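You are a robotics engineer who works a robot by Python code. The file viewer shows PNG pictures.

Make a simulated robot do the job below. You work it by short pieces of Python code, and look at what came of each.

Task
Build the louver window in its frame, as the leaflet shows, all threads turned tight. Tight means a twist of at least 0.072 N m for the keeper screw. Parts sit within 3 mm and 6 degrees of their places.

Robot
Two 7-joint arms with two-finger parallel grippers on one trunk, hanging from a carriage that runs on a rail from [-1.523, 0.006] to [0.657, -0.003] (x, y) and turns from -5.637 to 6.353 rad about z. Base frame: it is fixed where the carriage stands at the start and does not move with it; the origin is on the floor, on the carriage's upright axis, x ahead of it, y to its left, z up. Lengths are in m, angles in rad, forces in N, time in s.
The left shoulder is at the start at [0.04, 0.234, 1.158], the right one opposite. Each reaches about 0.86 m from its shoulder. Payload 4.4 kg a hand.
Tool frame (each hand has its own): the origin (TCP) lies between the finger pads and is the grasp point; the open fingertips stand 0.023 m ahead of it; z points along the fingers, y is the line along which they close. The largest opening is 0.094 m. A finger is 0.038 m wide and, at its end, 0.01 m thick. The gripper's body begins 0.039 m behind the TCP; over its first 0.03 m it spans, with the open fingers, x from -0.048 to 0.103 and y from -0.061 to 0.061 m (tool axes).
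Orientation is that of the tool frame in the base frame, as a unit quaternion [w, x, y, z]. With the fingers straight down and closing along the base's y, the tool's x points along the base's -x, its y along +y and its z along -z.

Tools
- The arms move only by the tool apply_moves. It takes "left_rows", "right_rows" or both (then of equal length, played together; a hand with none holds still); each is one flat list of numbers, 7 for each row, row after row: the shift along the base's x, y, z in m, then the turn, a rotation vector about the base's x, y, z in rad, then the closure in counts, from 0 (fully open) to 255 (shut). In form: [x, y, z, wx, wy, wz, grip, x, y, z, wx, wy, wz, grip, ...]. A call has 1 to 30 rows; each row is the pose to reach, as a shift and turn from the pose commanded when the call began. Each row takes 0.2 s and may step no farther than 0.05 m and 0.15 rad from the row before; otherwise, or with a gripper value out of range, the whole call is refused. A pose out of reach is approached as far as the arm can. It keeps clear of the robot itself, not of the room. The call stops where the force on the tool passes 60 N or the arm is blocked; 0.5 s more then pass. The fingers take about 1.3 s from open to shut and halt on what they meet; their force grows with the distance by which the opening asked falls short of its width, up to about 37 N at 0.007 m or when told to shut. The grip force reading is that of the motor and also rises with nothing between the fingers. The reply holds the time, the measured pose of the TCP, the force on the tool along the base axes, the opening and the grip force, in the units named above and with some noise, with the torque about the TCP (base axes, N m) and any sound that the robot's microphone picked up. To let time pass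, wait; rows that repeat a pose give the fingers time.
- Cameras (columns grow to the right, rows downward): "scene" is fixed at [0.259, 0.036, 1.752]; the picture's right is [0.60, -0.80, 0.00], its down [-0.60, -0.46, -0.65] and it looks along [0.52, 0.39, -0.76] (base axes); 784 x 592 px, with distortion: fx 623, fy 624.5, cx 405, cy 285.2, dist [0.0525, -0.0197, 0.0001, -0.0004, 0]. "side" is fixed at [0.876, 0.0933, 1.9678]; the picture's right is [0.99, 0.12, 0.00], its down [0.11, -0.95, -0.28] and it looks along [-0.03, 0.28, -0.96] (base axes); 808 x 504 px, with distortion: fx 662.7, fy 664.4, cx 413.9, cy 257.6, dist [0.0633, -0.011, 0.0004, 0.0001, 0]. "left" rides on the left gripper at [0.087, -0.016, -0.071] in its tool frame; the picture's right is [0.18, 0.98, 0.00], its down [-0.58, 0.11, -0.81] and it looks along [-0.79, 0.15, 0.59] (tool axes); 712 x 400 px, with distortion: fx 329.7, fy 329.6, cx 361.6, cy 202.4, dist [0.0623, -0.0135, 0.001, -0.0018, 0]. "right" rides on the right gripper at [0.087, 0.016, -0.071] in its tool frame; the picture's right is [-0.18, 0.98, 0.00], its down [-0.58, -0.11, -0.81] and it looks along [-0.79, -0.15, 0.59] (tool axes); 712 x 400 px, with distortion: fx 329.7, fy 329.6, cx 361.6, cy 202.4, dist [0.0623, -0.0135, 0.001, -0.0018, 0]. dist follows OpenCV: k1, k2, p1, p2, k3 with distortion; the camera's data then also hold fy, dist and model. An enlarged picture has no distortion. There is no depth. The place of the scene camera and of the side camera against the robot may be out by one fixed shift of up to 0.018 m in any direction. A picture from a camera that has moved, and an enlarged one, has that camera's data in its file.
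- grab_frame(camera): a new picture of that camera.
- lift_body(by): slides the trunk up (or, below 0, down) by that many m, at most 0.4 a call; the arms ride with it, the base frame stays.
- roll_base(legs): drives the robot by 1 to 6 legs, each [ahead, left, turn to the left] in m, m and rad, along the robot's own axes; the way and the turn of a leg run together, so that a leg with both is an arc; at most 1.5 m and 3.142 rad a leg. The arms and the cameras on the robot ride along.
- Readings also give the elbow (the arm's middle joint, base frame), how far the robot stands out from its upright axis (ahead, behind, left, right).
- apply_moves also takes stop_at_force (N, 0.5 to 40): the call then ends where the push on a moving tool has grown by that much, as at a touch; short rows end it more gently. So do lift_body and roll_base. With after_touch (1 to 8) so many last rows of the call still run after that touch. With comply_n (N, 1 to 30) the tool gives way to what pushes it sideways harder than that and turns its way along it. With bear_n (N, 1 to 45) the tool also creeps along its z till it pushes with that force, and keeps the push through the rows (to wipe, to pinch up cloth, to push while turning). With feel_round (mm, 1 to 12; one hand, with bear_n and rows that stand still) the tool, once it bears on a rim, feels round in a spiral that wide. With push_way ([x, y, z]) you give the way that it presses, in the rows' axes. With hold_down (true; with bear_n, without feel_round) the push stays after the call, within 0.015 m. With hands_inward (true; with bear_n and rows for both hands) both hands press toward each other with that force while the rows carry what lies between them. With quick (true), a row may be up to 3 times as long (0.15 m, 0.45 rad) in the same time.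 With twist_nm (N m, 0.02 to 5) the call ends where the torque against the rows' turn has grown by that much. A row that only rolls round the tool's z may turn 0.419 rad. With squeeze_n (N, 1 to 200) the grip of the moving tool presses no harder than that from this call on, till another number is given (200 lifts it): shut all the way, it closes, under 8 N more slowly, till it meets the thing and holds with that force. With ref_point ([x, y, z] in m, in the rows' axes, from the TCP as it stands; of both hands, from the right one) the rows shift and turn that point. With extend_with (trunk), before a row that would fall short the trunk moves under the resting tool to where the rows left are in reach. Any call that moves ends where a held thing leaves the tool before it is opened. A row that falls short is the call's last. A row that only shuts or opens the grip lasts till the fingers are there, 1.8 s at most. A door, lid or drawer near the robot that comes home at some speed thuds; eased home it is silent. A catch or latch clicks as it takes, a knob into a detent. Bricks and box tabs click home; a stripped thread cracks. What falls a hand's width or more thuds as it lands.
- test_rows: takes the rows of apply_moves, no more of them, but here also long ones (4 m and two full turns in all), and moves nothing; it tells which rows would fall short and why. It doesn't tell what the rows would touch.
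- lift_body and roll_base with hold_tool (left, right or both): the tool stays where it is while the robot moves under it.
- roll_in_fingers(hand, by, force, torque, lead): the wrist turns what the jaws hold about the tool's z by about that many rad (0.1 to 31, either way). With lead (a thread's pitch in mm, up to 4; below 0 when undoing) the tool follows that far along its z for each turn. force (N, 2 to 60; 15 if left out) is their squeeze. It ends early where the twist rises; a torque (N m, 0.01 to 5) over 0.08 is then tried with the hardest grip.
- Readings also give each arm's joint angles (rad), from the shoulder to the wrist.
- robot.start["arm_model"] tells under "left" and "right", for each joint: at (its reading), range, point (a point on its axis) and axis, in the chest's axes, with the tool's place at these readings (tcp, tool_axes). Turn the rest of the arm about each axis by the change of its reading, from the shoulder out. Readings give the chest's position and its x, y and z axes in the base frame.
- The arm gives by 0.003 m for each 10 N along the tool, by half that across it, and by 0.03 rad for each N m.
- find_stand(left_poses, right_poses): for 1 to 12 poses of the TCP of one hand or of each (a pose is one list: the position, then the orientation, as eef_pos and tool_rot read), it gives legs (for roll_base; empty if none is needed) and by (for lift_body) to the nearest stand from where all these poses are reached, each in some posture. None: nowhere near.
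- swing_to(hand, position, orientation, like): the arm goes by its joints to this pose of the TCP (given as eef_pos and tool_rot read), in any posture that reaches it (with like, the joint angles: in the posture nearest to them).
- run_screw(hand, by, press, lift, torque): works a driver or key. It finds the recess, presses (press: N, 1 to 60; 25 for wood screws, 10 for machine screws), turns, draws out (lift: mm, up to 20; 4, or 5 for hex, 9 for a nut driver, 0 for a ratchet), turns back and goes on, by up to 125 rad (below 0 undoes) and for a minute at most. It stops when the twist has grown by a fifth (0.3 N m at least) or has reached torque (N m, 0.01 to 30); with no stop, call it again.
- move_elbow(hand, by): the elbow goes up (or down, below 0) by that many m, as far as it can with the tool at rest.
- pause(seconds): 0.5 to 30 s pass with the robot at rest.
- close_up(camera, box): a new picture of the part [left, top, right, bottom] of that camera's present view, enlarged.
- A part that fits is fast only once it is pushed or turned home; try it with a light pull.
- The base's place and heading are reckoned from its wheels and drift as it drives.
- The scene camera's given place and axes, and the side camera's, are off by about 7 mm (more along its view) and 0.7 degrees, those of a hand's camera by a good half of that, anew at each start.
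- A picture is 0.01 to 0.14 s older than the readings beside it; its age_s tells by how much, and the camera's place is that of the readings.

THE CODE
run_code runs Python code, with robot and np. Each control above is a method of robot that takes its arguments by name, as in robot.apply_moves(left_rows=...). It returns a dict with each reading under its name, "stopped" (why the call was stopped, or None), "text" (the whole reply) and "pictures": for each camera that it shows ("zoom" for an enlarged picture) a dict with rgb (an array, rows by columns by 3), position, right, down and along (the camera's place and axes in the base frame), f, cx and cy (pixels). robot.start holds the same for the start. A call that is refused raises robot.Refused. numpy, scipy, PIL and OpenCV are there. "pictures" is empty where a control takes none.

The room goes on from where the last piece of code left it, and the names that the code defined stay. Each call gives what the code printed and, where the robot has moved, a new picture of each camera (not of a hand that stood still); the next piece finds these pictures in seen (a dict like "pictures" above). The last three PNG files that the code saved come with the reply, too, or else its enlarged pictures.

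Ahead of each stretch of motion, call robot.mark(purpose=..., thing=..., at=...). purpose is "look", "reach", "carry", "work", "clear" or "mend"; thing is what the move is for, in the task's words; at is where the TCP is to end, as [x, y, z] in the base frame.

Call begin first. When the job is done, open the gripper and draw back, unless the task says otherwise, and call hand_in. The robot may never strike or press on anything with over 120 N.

Request:
begin()

```text
The code runs in /workdir/runs/start0.
time_s: 0.0
left_eef_pos: [0.3005, 0.3925, 1.1504]
left_tool_rot: [0.0, 0.0, 1.0, 0.0]
left_force: [-0.3, -0.4, -0.4]
left_ft_torque: [0.01, 0.02, 0.02]
left_finger_gap: 0.0941
left_gripper_force: 0.1
left_joint angles: [0.136, 1.751, 0.304, 2.313, 2.007, -1.763, 0.799]
left_elbow: [0.0588, 0.6032, 1.2365]
right_eef_pos: [0.4423, 0.0753, 1.177]
right_tool_rot: [0.001, 0.0, 1.0, 0.0]
right_force: [-0.3, -0.4, 0.1]
right_ft_torque: [0.01, -0.02, 0.0]
right_finger_gap: 0.0942
right_gripper_force: 0.1
right_joint angles: [1.752, 0.075, -1.272, 1.578, 1.761, -1.876, 1.559]
right_elbow: [0.4088, -0.2332, 1.2343]
trunk travel left (down, up): [-0.375, 0.395]
robot x, y, heading: [0.0001, -0.002, -0.001]
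stands out: [0.499, 0.094, 0.679, 0.303]
chest position: [-0.0007, 0.0, 1.1584]
chest axes: [[1.0, 0.0, 0.0], [0.0, 1.0, 0.0], [0.0, 0.0, 1.0]]
at 0 s; pictures: scene, right, left, side
```

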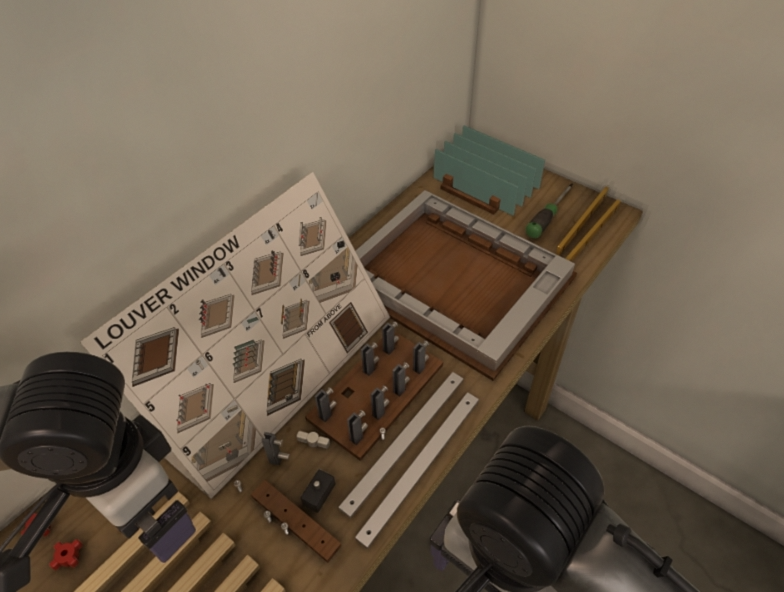

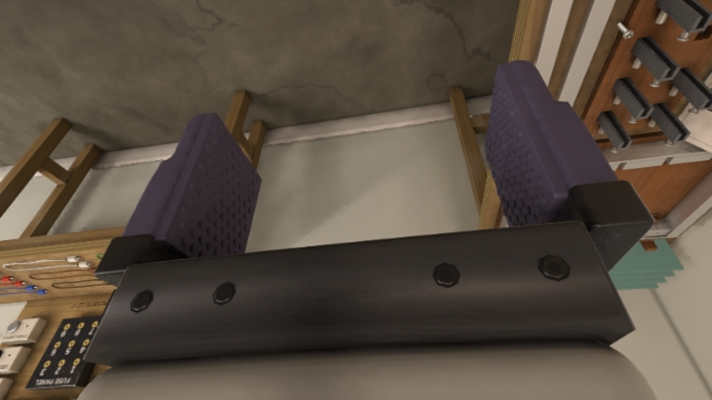

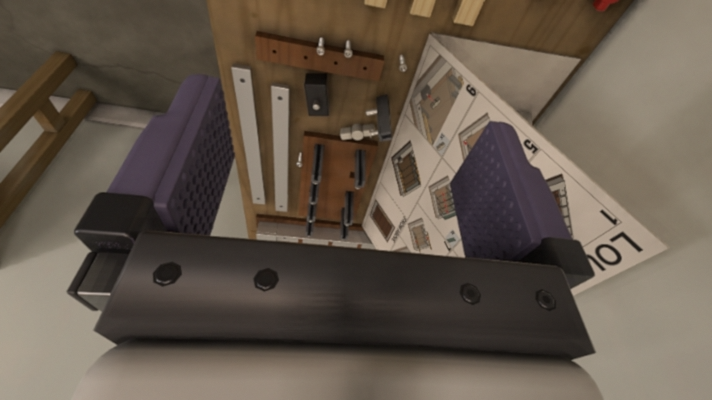

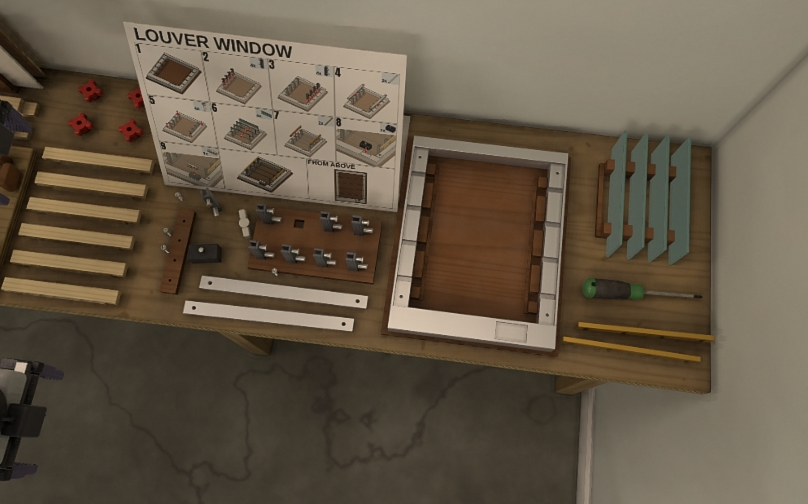

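```python
from PIL import Image
import cv2
def cu(cam, box, name=None):
    r = robot.close_up(camera=cam, box=box)
    p = r['pictures']['zoom']
    if name: Image.fromarray(p['rgb']).save(name)
    return p
print(robot.start.keys())
p=cu('side',[120,15,420,215],'a.png')
print(p['rgb'].shape, {k:v for k,v in p.items() if k!='rgb'})
p=cu('scene',[70,160,400,500],'b.png')
print({k:{kk:vv for kk,vv in v.items() if kk!='rgb'} for k,v in robot.start['pictures'].items()})
print(robot.start['arm_model'])
```

```text
dict_keys(['stopped', 'text', 'time_s', 'left_eef_pos', 'left_tool_rot', 'left_force', 'left_ft_torque', 'left_finger_gap', 'left_gripper_force', 'left_joint angles', 'left_elbow', 'right_eef_pos', 'right_tool_rot', 'right_force', 'right_ft_torque', 'right_finger_gap', 'right_gripper_force', 'right_joint angles', 'right_elbow', 'trunk travel left (down, up)', 'robot x, y, heading', 'stands out', 'chest position', 'chest axes', 'pictures', 'arm_model'])
(507, 808, 3) {'position': array([0.876 , 0.0933, 1.9678]), 'right': array([0.993 , 0.1179, 0.    ]), 'down': array([ 0.1131, -0.9528, -0.2819]), 'along': array([-0.0332,  0.2799, -0.9594]), 'f': 1694.8, 'cx': 767.5, 'cy': 614.2, 'age_s': 0.047}
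{'scene': {'position': array([0.259, 0.036, 1.752]), 'right': array([ 0.6022, -0.7984,  0.    ]), 'down': array([-0.6037, -0.4553, -0.6545]), 'along': array([ 0.5225,  0.3941, -0.7561]), 'f': 623.0, 'cx': 405.0, 'cy': 285.2, 'fy': 624.5, 'dist': array([ 0.0525, -0.0197,  0.0001, -0.0004,  0.    ]), 'model': 'radial', 'age_s': 0.051}, 'right': {'position': array([0.356 , 0.0914, 1.2465]), 'right': array([0.1847, 0.9828, 0.0016]), 'down': array([ 0.5815, -0.1106,  0.806 ]), 'along': array([ 0.7923, -0.148 , -0.5919]), 'f': 329.7, 'cx': 361.6, 'cy': 202.4, 'fy': 329.6, 'dist': array([ 0.0623, -0.0135,  0.001 , -0.0018,  0.    ]), 'model': 'radial', 'age_s': 0.053}, 'left': {'position': array([0.2123, 0.3764, 1.223 ]), 'right': array([-0.1835,  0.983 ,  0.0012]), 'down': array([0.5818, 0.1076, 0.8062]), 'along': array([ 0.7924,  0.1487, -0.5916]), 'f': 329.7, 'cx': 361.6, 'cy': 202.4, 'fy': 329.6, 'dist': array([ 0.0623, -0.0135,  0.001 , -0.0018,  0.    ]), 'model': 'radial', 'age_s': 0.026}, 'side': {'position': array([0.876 , 0.0933, 1.9678]), 'right': array([0.993 , 0.1179, 0.    ]), 'down': array([ 0.1131, -0.9528, -0.2819]), 'along': array([-0.0332,  0.2799, -0.9594]), 'f': 662.7, 'cx': 413.9, 'cy': 257.6, 'fy': 664.4, 'dist': array([ 0.0633, -0.011 ,  0.0004,  0.0001,  0.    ]), 'model': 'radial', 'age_s': 0.047}}
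{'left': {'at': [0.13614, 1.74987, 0.30369, 2.31221, 2.00695, -1.76348, 0.79971], 'range': [[-1.15192, 2.96706], [-0.40143, 2.56563], [-2.56563, 2.56563], [0.03491, 2.51327], [-2.86234, 2.86234], [-2.00713, 2.00713], [-3.00197, 3.00197]], 'point': [[0.04, 0.1614, 0.0], [0.04, 0.2343, 0.0], [0.0373, 0.3449, 0.0198], [0.0593, 0.6012, 0.0793], [0.1491, 0.5495, 0.1122], [0.3005, 0.3937, 0.1546], [0.3005, 0.3937, 0.0996]], 'axis': [[0.0, -1.0, 0.0], [0.9907, 0.0, 0.1358], [0.0242, -0.984, -0.1765], [0.4238, 0.17, -0.8897], [-0.6841, 0.7038, -0.1914], [-0.7171, -0.697, 0.0], [0.0, 0.0, 1.0]], 'slides': [False, False, False, False, False, False, False], 'tcp': [0.3005, 0.3937, -0.0074], 'tool_axes': [[-1.0, -0.0001, 0.0], [-0.0001, 1.0, 0.0], [0.0, 0.0, -1.0]]}, 'right': {'at': [1.75161, 0.0747, -1.27322, 1.5769, 1.76174, -1.87553, 1.55893], 'range': [[-1.15192, 2.96706], [-0.40143, 2.56563], [-2.56563, 2.56563], [0.03491, 2.51327], [-2.86234, 2.86234], [-2.00713, 2.00713], [-3.00197, 3.00197]], 'point': [[0.04, -0.1614, 0.0], [0.04, -0.2344, 0.0], [0.1502, -0.2427, 0.0202], [0.4079, -0.2325, 0.0766], [0.4398, -0.1353, 0.1135], [0.4423, 0.0758, 0.18], [0.4423, 0.0758, 0.125]], 'axis': [[0.0, -1.0, 0.0], [0.1798, 0.0, -0.9837], [0.981, -0.0746, 0.1793], [-0.1934, -0.2925, 0.9365], [0.0114, 0.9538, 0.3002], [0.9999, -0.012, 0.0001], [0.0001, 0.0001, -1.0]], 'slides': [False, False, False, False, False, False, False], 'tcp': [0.4423, 0.0758, 0.018], 'tool_axes': [[-1.0, 0.0001, -0.0001], [0.0001, 1.0, 0.0001], [0.0001, 0.0001, -1.0]]}}
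at 0 s; pictures: a.png, b.png
```

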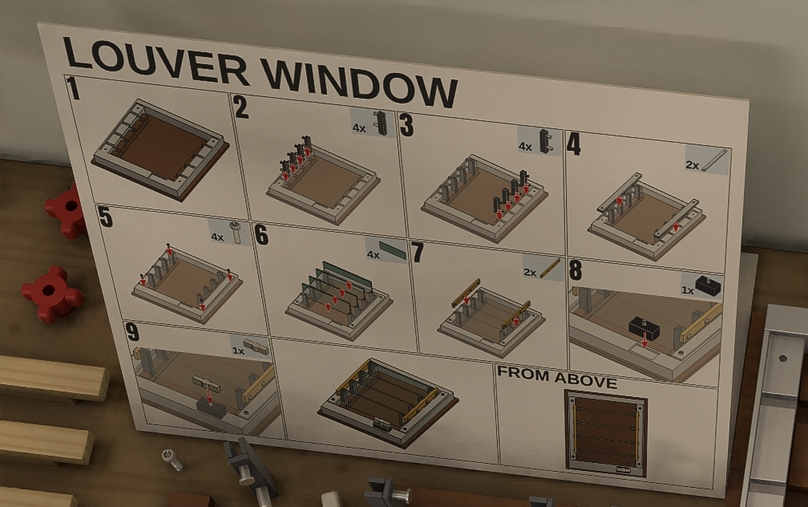

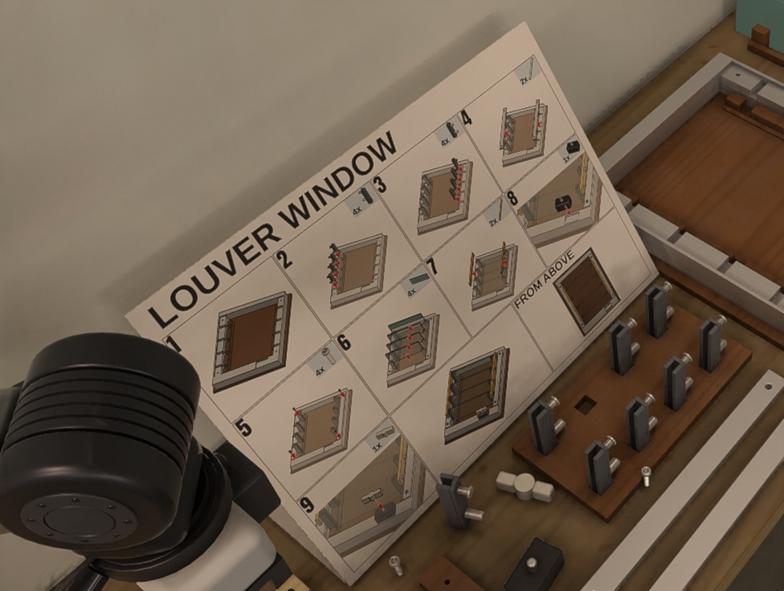

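```python
cu('side',[135,35,275,125],'a.png')
cu('side',[265,45,405,135],'b.png')
cu('side',[145,90,285,180],'c.png')
```

```text
at 0 s; pictures: a.png, b.png, c.png
```

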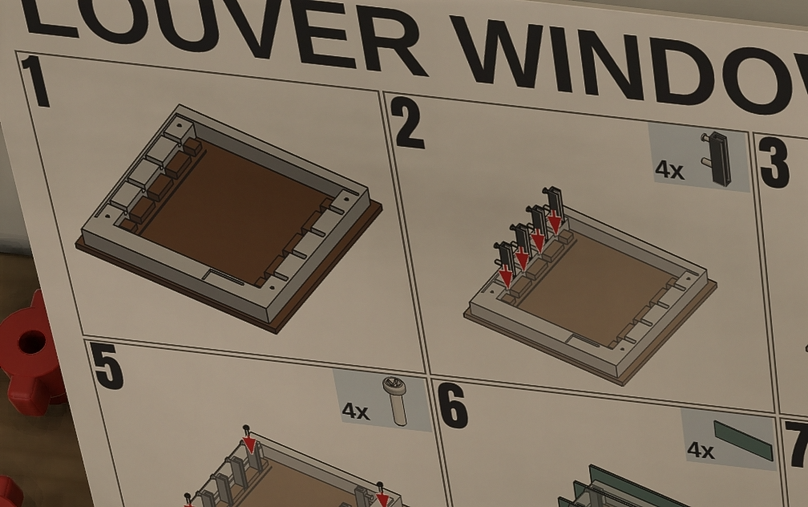

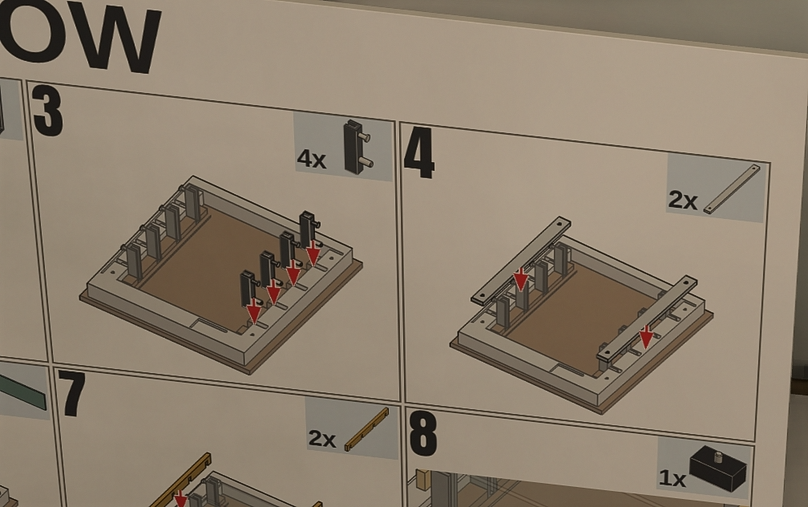

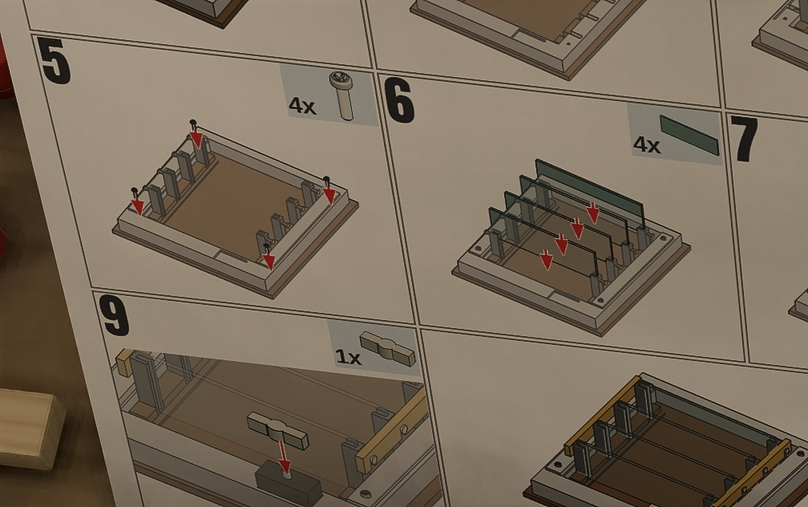

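```python
cu('side',[265,105,405,195],'a.png')
cu('side',[155,130,295,215],'b.png')
cu('side',[275,135,405,215],'c.png')
```

```text
at 0 s; pictures: a.png, b.png, c.png
```

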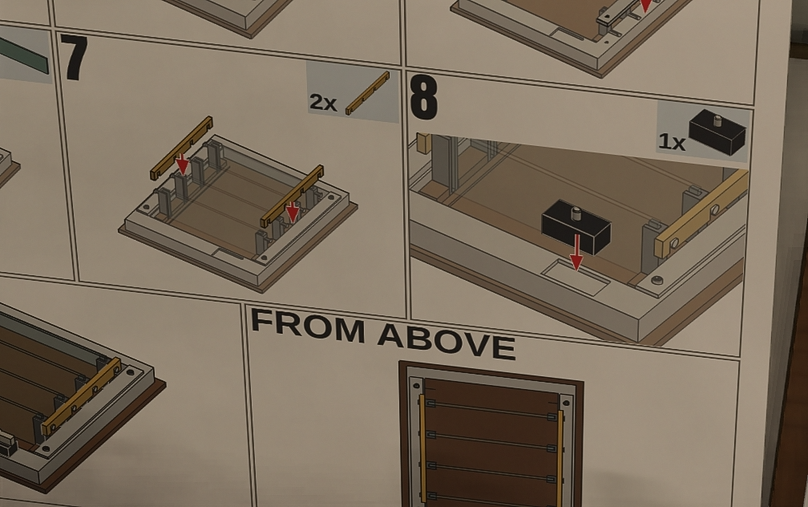

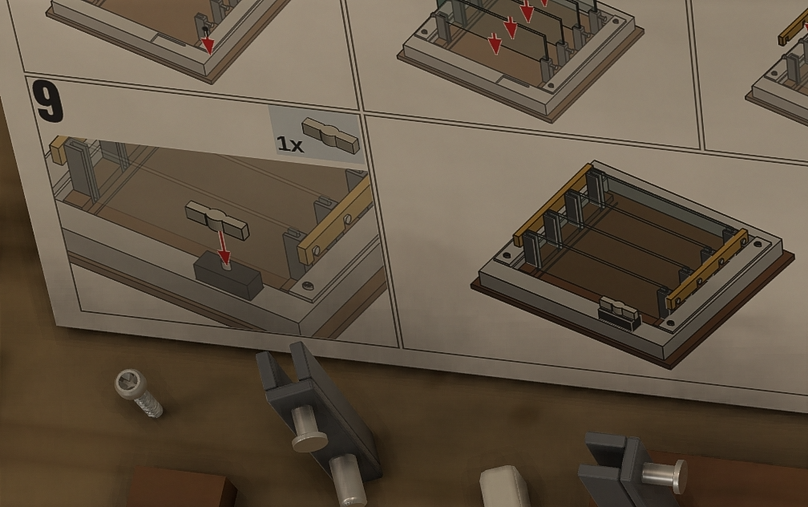

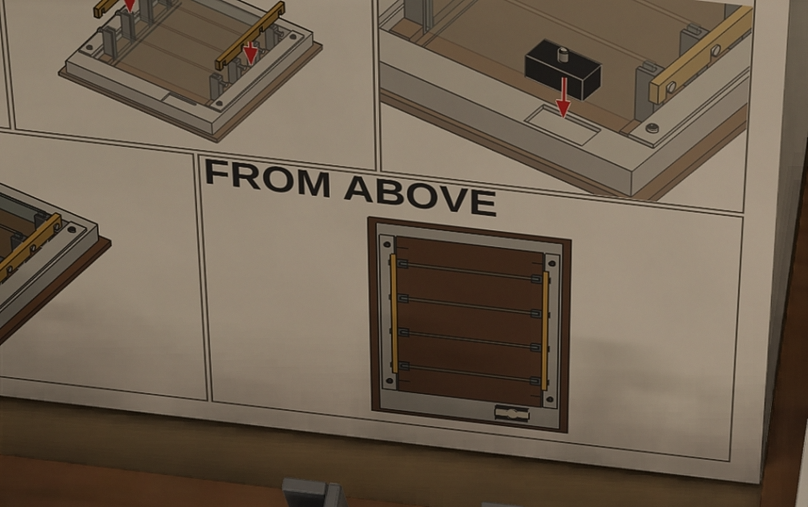

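```python
cu('side',[150,180,290,300],'a.png')
cu('side',[240,190,390,300],'b.png')
cu('side',[370,120,590,360],'c.png')
```

```text
at 0 s; pictures: a.png, b.png, c.png
```

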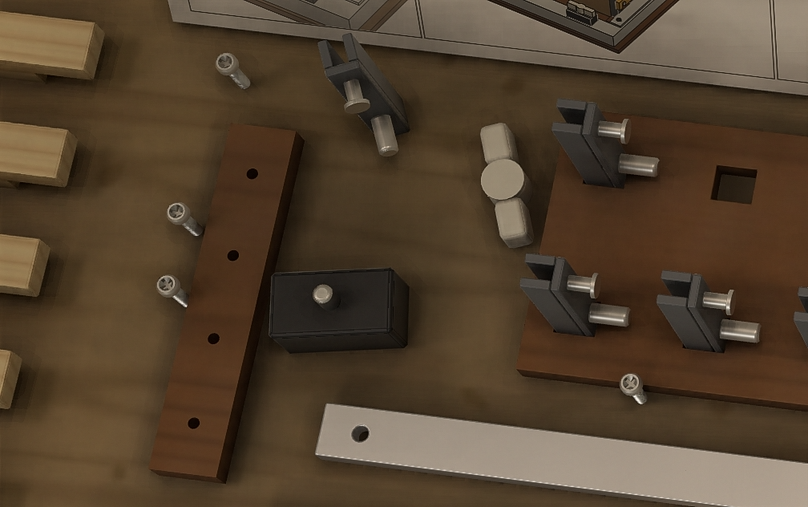

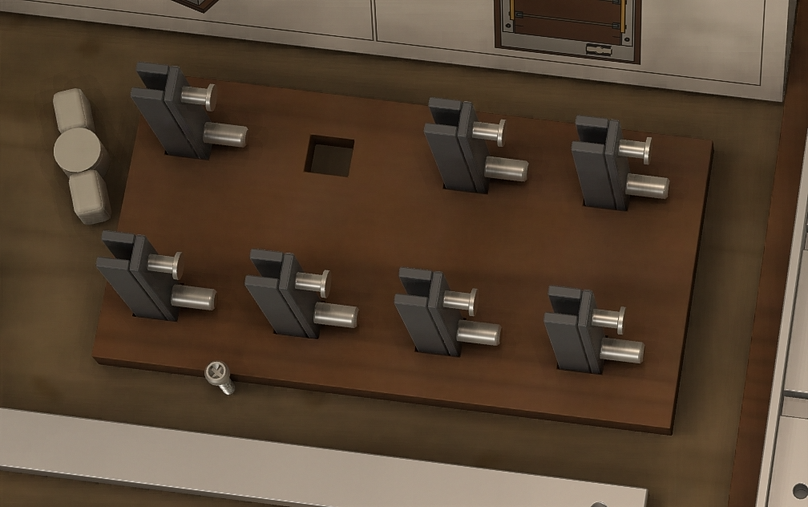

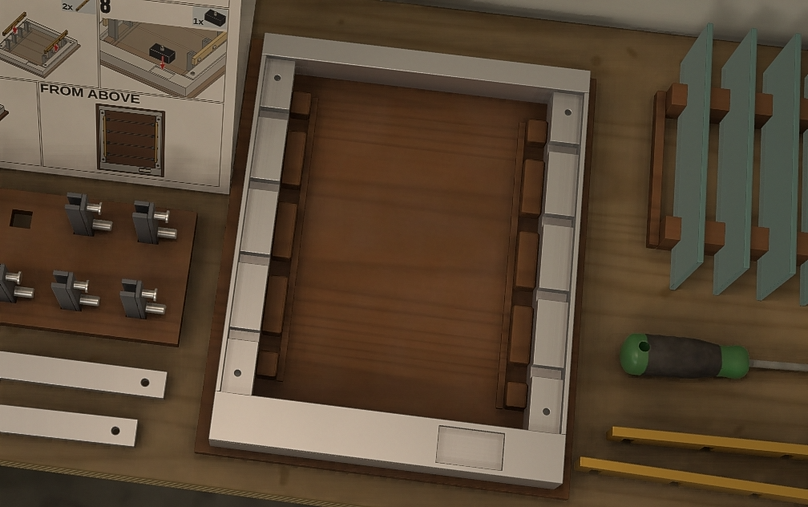

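```python
cu('side',[560,120,730,280],'a.png')
cu('side',[550,265,730,375],'b.png')
cu('scene',[410,110,650,290],'c.png')
```

```text
at 0 s; pictures: a.png, b.png, c.png
```

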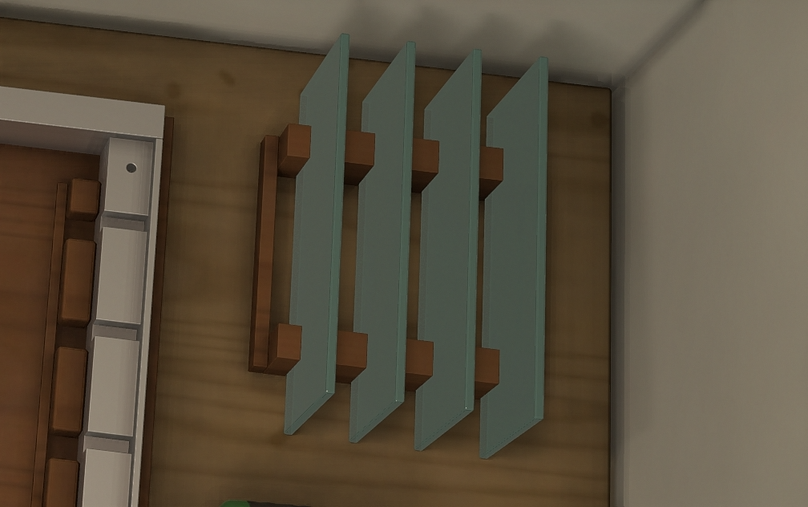

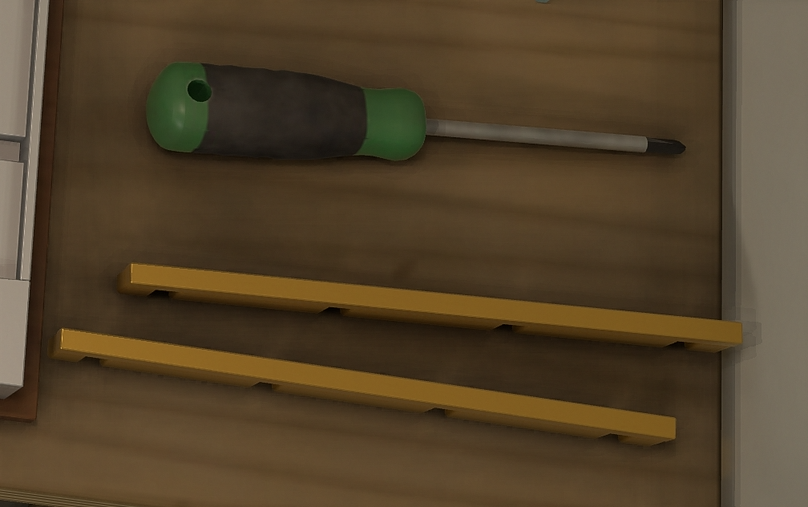

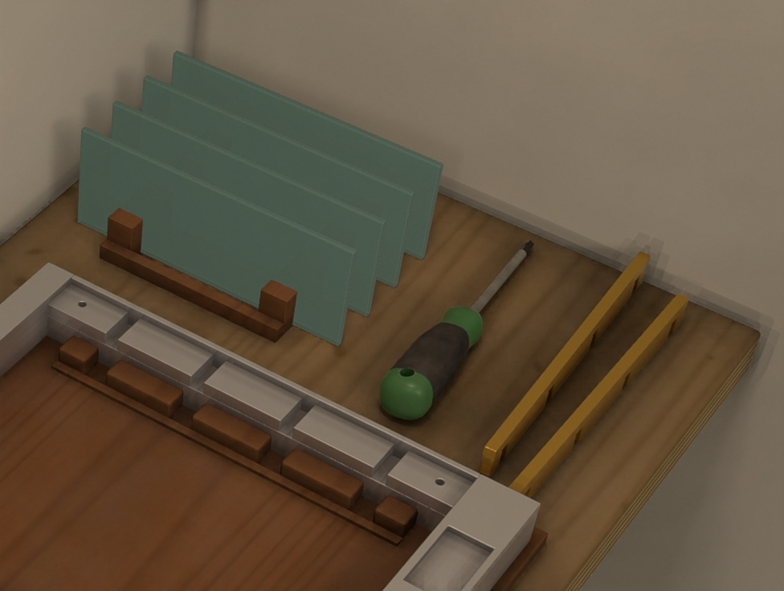

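```python
cu('scene',[220,410,350,540],'a.png')
cu('scene',[300,310,450,460],'b.png')
cu('scene',[340,180,590,390],'c.png')
```

```text
at 0 s; pictures: a.png, b.png, c.png
```

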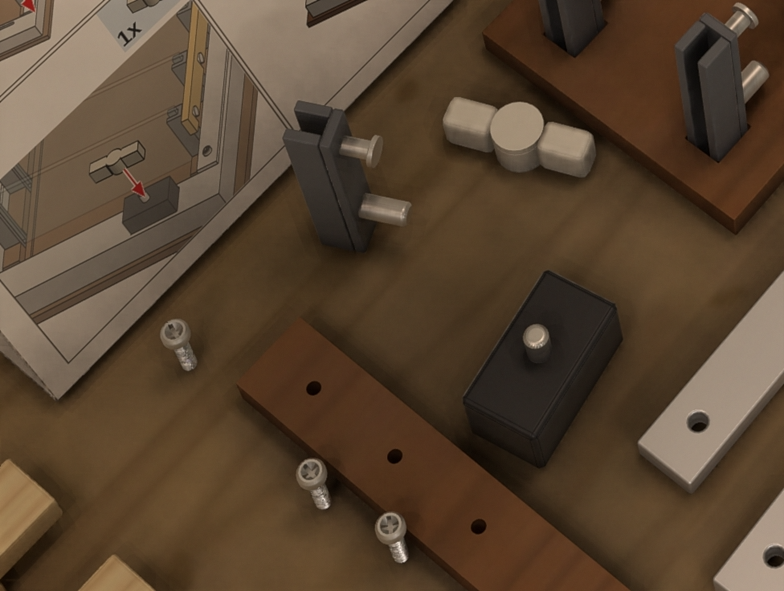

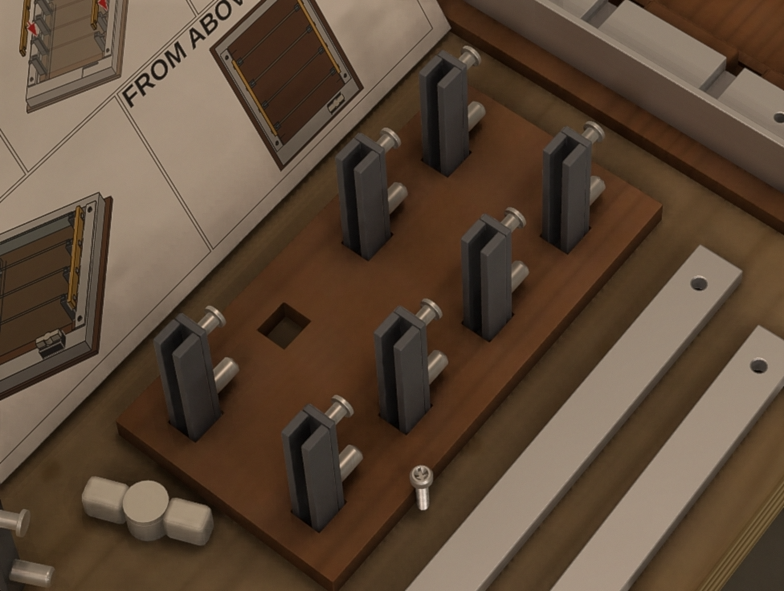

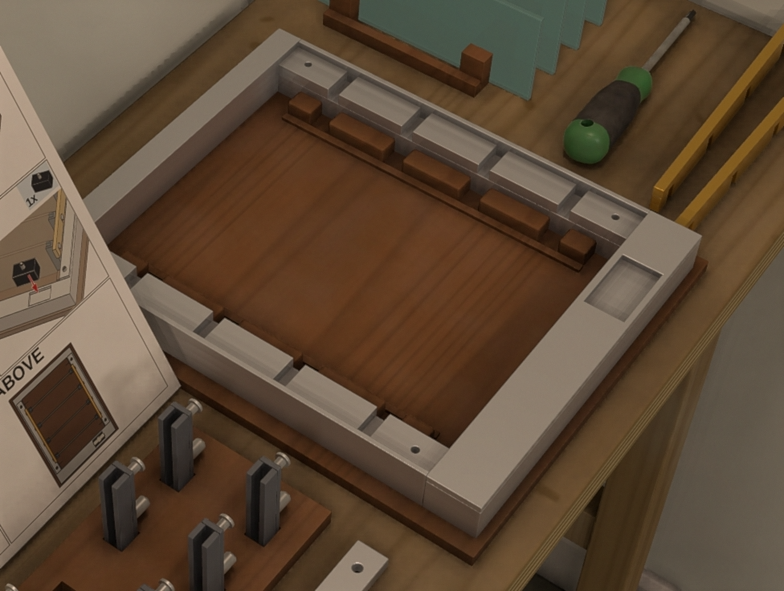

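```python
cu('left',[240,20,420,140],'a.png')
cu('left',[240,120,420,250],'b.png')
cu('right',[560,0,712,160],'c.png')
```

```text
at 0 s; pictures: a.png, b.png, c.png
```

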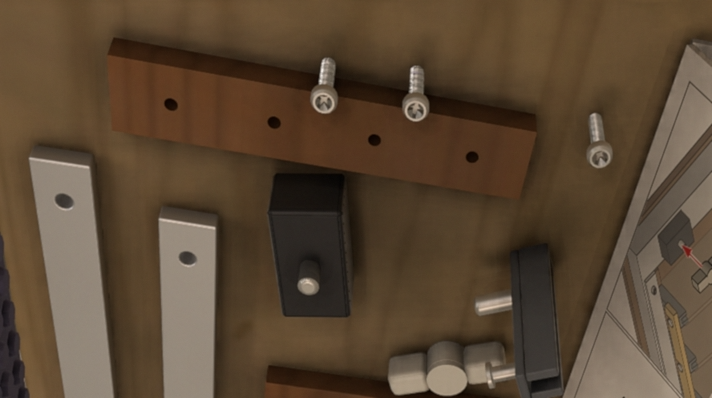

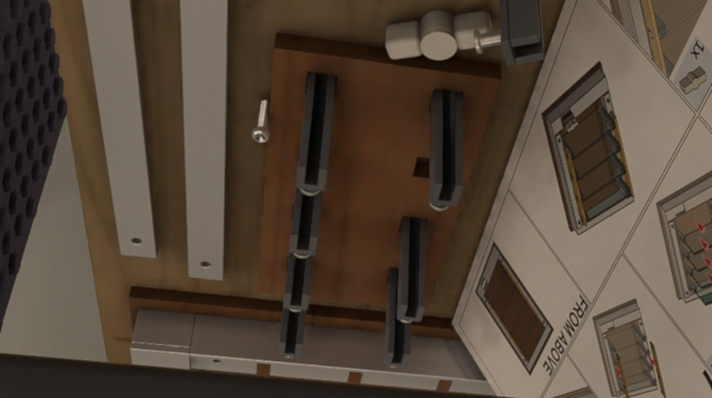

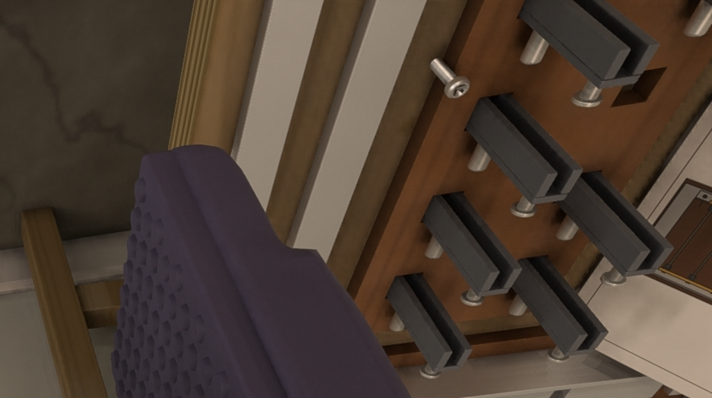

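```python
lib = r'''
import numpy as np, cv2, pickle
from PIL import Image
from scipy.spatial.transform import Rotation as Rot
from scipy.optimize import least_squares
np.set_printoptions(precision=4, suppress=True, linewidth=160)
CORR = {k: np.zeros(6) for k in ['left','right','side','scene']}
def campose(p, corr=None):
    R = np.array([p['right'],p['down'],p['along']],float).T
    U,_,Vt = np.linalg.svd(R); R = U@Vt
    c = np.array(p['position'],float)
    d = CORR[p['cam']] if corr is None else corr
    return R@Rot.from_rotvec(d[3:]).as_matrix(), c+R@d[:3]
def proj(p, X, corr=None):
    R,c = campose(p,corr); X=np.asarray(X,float)
    Y=(X-c)@R
    x=Y[...,0]/Y[...,2]; y=Y[...,1]/Y[...,2]
    if p.get('dist') is not None:
        k1,k2,p1,p2,k3=p['dist']; r2=x*x+y*y; s=1+k1*r2+k2*r2*r2+k3*r2**3
        x,y = x*s+2*p1*x*y+p2*(r2+2*x*x), y*s+p1*(r2+2*y*y)+2*p2*x*y
    return np.stack([p['f']*x+p['cx'], p.get('fy',p['f'])*y+p['cy']],-1)
def ray(p, uv, corr=None):
    R,c = campose(p,corr); uv=np.asarray(uv,float)
    x0=(uv[...,0]-p['cx'])/p['f']; y0=(uv[...,1]-p['cy'])/p.get('fy',p['f']); x,y=x0,y0
    if p.get('dist') is not None:
        k1,k2,p1,p2,k3=p['dist']
        for _ in range(12):
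            r2=x*x+y*y; s=1+k1*r2+k2*r2*r2+k3*r2**3
            x,y=(x0-2*p1*x*y-p2*(r2+2*x*x))/s,(y0-p1*(r2+2*y*y)-2*p2*x*y)/s
    d=np.stack([x,y,np.ones_like(x)],-1)@R.T
    return c, d/np.linalg.norm(d,axis=-1,keepdims=True)
def onz(p,uv,z):
    c,d=ray(p,uv); t=(z-c[2])/d[...,2]
    return c+d*np.asarray(t)[...,None]
def tri(obs):
    A=np.zeros((3,3)); b=np.zeros(3); rs=[]
    for p,uv in obs:
        c,d=ray(p,uv); M=np.eye(3)-np.outer(d,d); A+=M; b+=M@c; rs.append((M,c))
    X=np.linalg.solve(A,b)
    return X, np.array([np.linalg.norm(M@(X-c)) for M,c in rs])
def save(name,a): Image.fromarray(np.clip(a,0,255).astype(np.uint8)).save(name)
'''
open('lib.py','w').write(lib); exec(lib)
def cu(cam, box, name=None):
    r = robot.close_up(camera=cam, box=[int(b) for b in box])
    p = dict(r['pictures']['zoom']); p['cam']=cam; p['box']=list(box)
    if name: save(name,p['rgb'])
    return p
def mosaic(cam, box, k=6):
    # stitch sharp tiles into one undistorted picture at k times
    base = robot.start['pictures'][cam]; H,W = base['rgb'].shape[:2]
    tw,th = W//k, H//k
    tiles=[]
    for y in range(box[1],box[3],th-12):
        for x in range(box[0],box[2],tw-12):
            x0=min(x,W-tw); y0=min(y,H-th)
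            tiles.append(cu(cam,[x0,y0,x0+tw,y0+th]))
    f=base['f']*k; cx=(base['cx']-box[0])*k; cy=(base['cy']-box[1])*k
    w=(box[2]-box[0])*k; h=(box[3]-box[1])*k
    acc=np.zeros((h,w,3),np.float32); ws=np.zeros((h,w),np.float32)
    for t in tiles:
        s=f/t['f']; M=np.array([[s,0,cx-s*t['cx']],[0,s,cy-s*t['cy']]])
        m=np.zeros(t['rgb'].shape[:2],np.float32); m[3:-3,3:-3]=1; m=cv2.distanceTransform(m.astype(np.uint8),cv2.DIST_L2,3)
        wm=cv2.warpAffine(m,M,(w,h)); acc+=cv2.warpAffine(t['rgb'].astype(np.float32),M,(w,h),flags=cv2.INTER_CUBIC)*wm[...,None]; ws+=wm
    out={kk:np.mean([t[kk] for t in tiles],0) for kk in ['position','right','down','along']}
    out.update(rgb=np.clip(acc/np.maximum(ws,1e-6)[...,None],0,255).astype(np.uint8),f=f,cx=cx,cy=cy,cam=cam)
    return out
S0=mosaic('side',[140,110,740,400]); C0=mosaic('scene',[215,110,660,580])
pickle.dump((S0,C0),open('m0.pkl','wb'))
print(S0['rgb'].shape,C0['rgb'].shape)
save('a.png',cv2.resize(S0['rgb'],None,fx=0.4,fy=0.4,interpolation=cv2.INTER_AREA))
save('b.png',cv2.resize(C0['rgb'],None,fx=0.4,fy=0.4,interpolation=cv2.INTER_AREA))
```

```text
(1740, 3600, 3) (2820, 2670, 3)
at 0 s; pictures: a.png, b.png
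```

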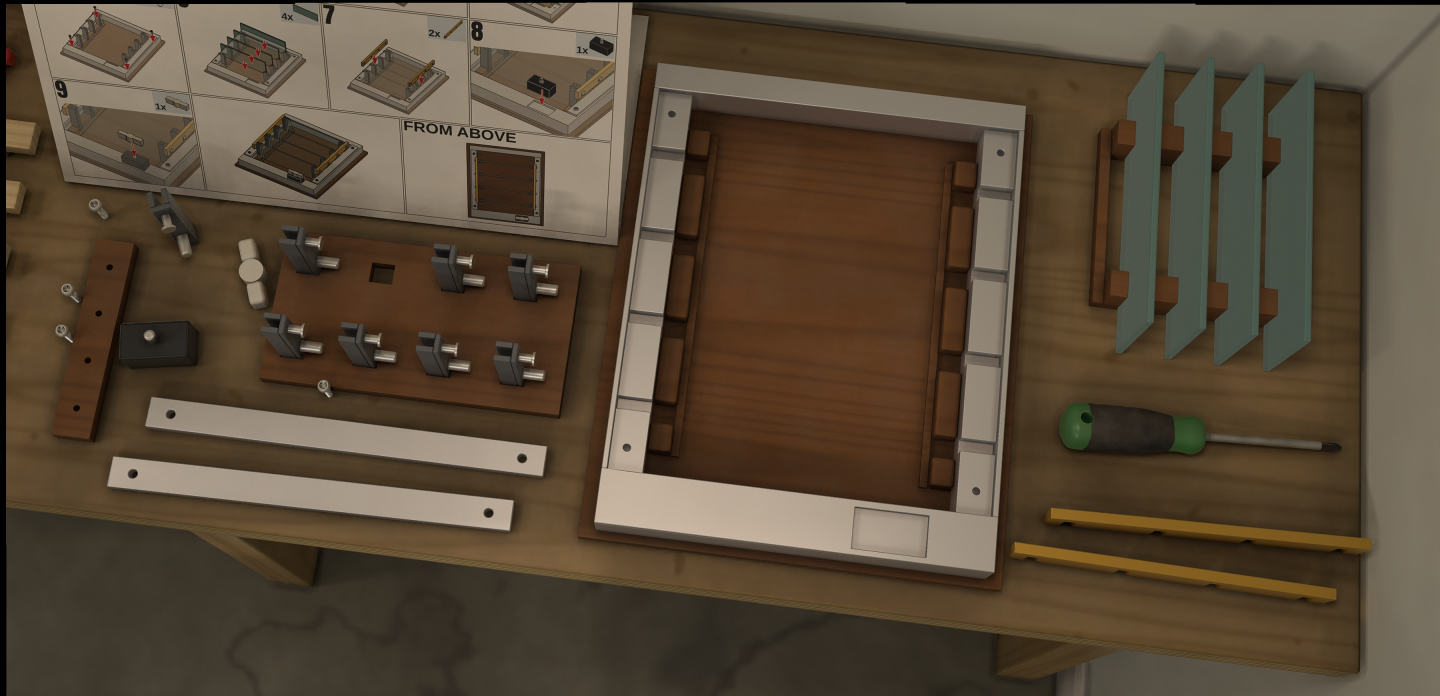

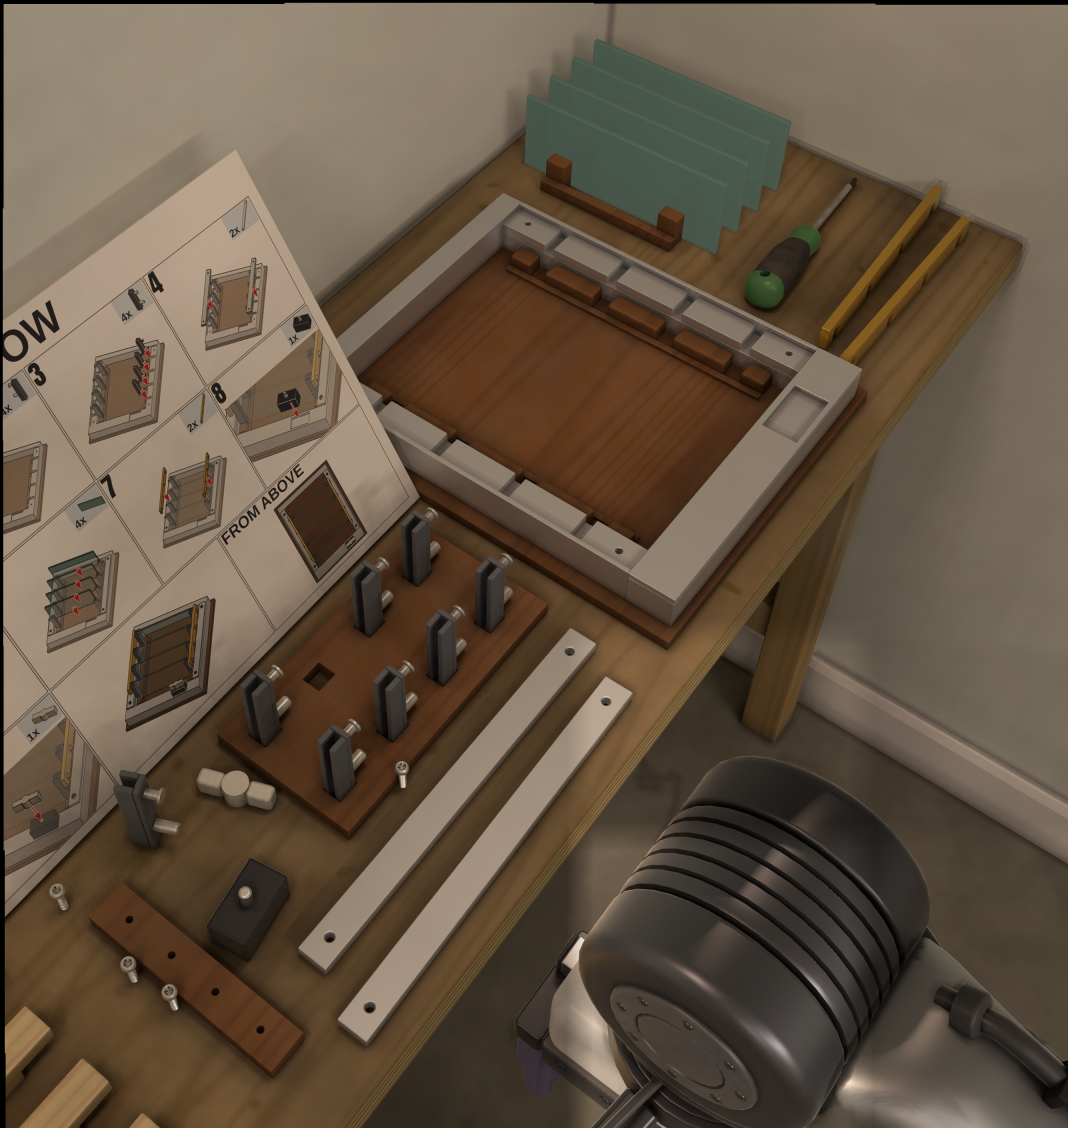

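```python
L0=mosaic('left',[210,10,450,260],k=5); R0=mosaic('right',[520,0,712,240],k=5)
save('a.png',L0['rgb']); save('b.png',R0['rgb'])
def up(uv,s=0.4): return (np.array(uv,float)+0.5)/s-0.5
F={ # side, scene (in the 0.4 pictures)
'rack1':((109.5,267),(129,919)),'rack2':((98.5,313.5),(171.5,955)),'rack3':((87.5,360),(215,991.5)),'rack4':((76.5,408),(260,1029.5)),
'sA1':((170.5,414),(329.5,937)),'sA2':((522,458),(569.5,651.5)),'sB1':((132.5,473.5),(369.5,1007.5)),'sB2':((488.5,513),(606,701)),
'hLN':((627,447.5),(619,551)),'hRN':((976,491),(788.5,353.5)),'hRF':((1000,153),(528,223.5)),
'fRF':((1025.5,106),(503,194)),'fRN':((993,573),(861,370)),'fLN':((595,522),(675,599)),
'sc1':((95.5,205.5),(56.5,891)),'sc2':((67,290),(128,964)),'sc3':((61.5,330.5),(169,991)),'sc4':((323.5,386),(402,768)),
'spin':((149,335.5),(245,892.5)),'knob':((251,270),(235,782)),'tip':((1341,448),(855,179)),
'g1n':((1153,321),(727,184)),'g1f':((1162,52),(528,96)),'g4n':((1309,339),(790,121)),'g4f':((1311,71),(597,40)),
'leafTR':(None,(235,151)),'tabR':((1359,671),(1024,242))}
for k,(a,b) in F.items():
    if a is None: continue
    X,e=tri([(S0,up(a)),(C0,up(b))]); print(k,X,e)
```

```text
rack1 [0.4315 0.4264 0.8603] [0.0085 0.0085]
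rack2 [0.4311 0.39   0.8603] [0.0087 0.0087]
rack3 [0.4308 0.3542 0.8605] [0.0089 0.0089]
rack4 [0.4304 0.3181 0.8603] [0.0089 0.0089]
sA1 [0.4976 0.322  0.8583] [0.009 0.009]
sA2 [0.7528 0.319  0.8604] [0.0093 0.0093]
sB1 [0.4794 0.2758 0.8582] [0.0091 0.0091]
sB2 [0.7349 0.2769 0.8609] [0.0092 0.0092]
hLN [0.8273 0.3289 0.8889] [0.0092 0.0092]
hRN [1.0692 0.3262 0.8909] [0.0094 0.0094]
hRF [1.0712 0.5798 0.8912] [0.0089 0.0089]
fRF [1.0872 0.6181 0.8939] [0.009 0.009]
fRN [1.0832 0.2706 0.8952] [0.0092 0.0092]
fLN [0.8121 0.2737 0.895 ] [0.0089 0.0089]
sc1 [0.4152 0.4697 0.8706] [0.0081 0.0081]
sc2 [0.4093 0.402  0.8721] [0.0083 0.0083]
sc3 [0.4124 0.3711 0.8728] [0.0084 0.0084]
sc4 [0.6069 0.3516 0.8742] [0.009 0.009]
spin [0.4804 0.3713 0.8859] [0.0085 0.0085]
knob [0.537  0.4345 0.8659] [0.0086 0.0086]
tip [1.3311 0.3949 0.8596] [0.0095 0.0095]
g1n [1.1746 0.4495 0.9314] [0.009 0.009]
g1f [1.1754 0.6547 0.9295] [0.0087 0.0087]
g4n [1.2794 0.4479 0.9334] [0.0095 0.0095]
g4f [1.2806 0.6504 0.9323] [0.0088 0.0088]
tabR [1.3433 0.2376 0.8592] [0.0107 0.0107]
at 0 s; pictures: a.png, b.png
```

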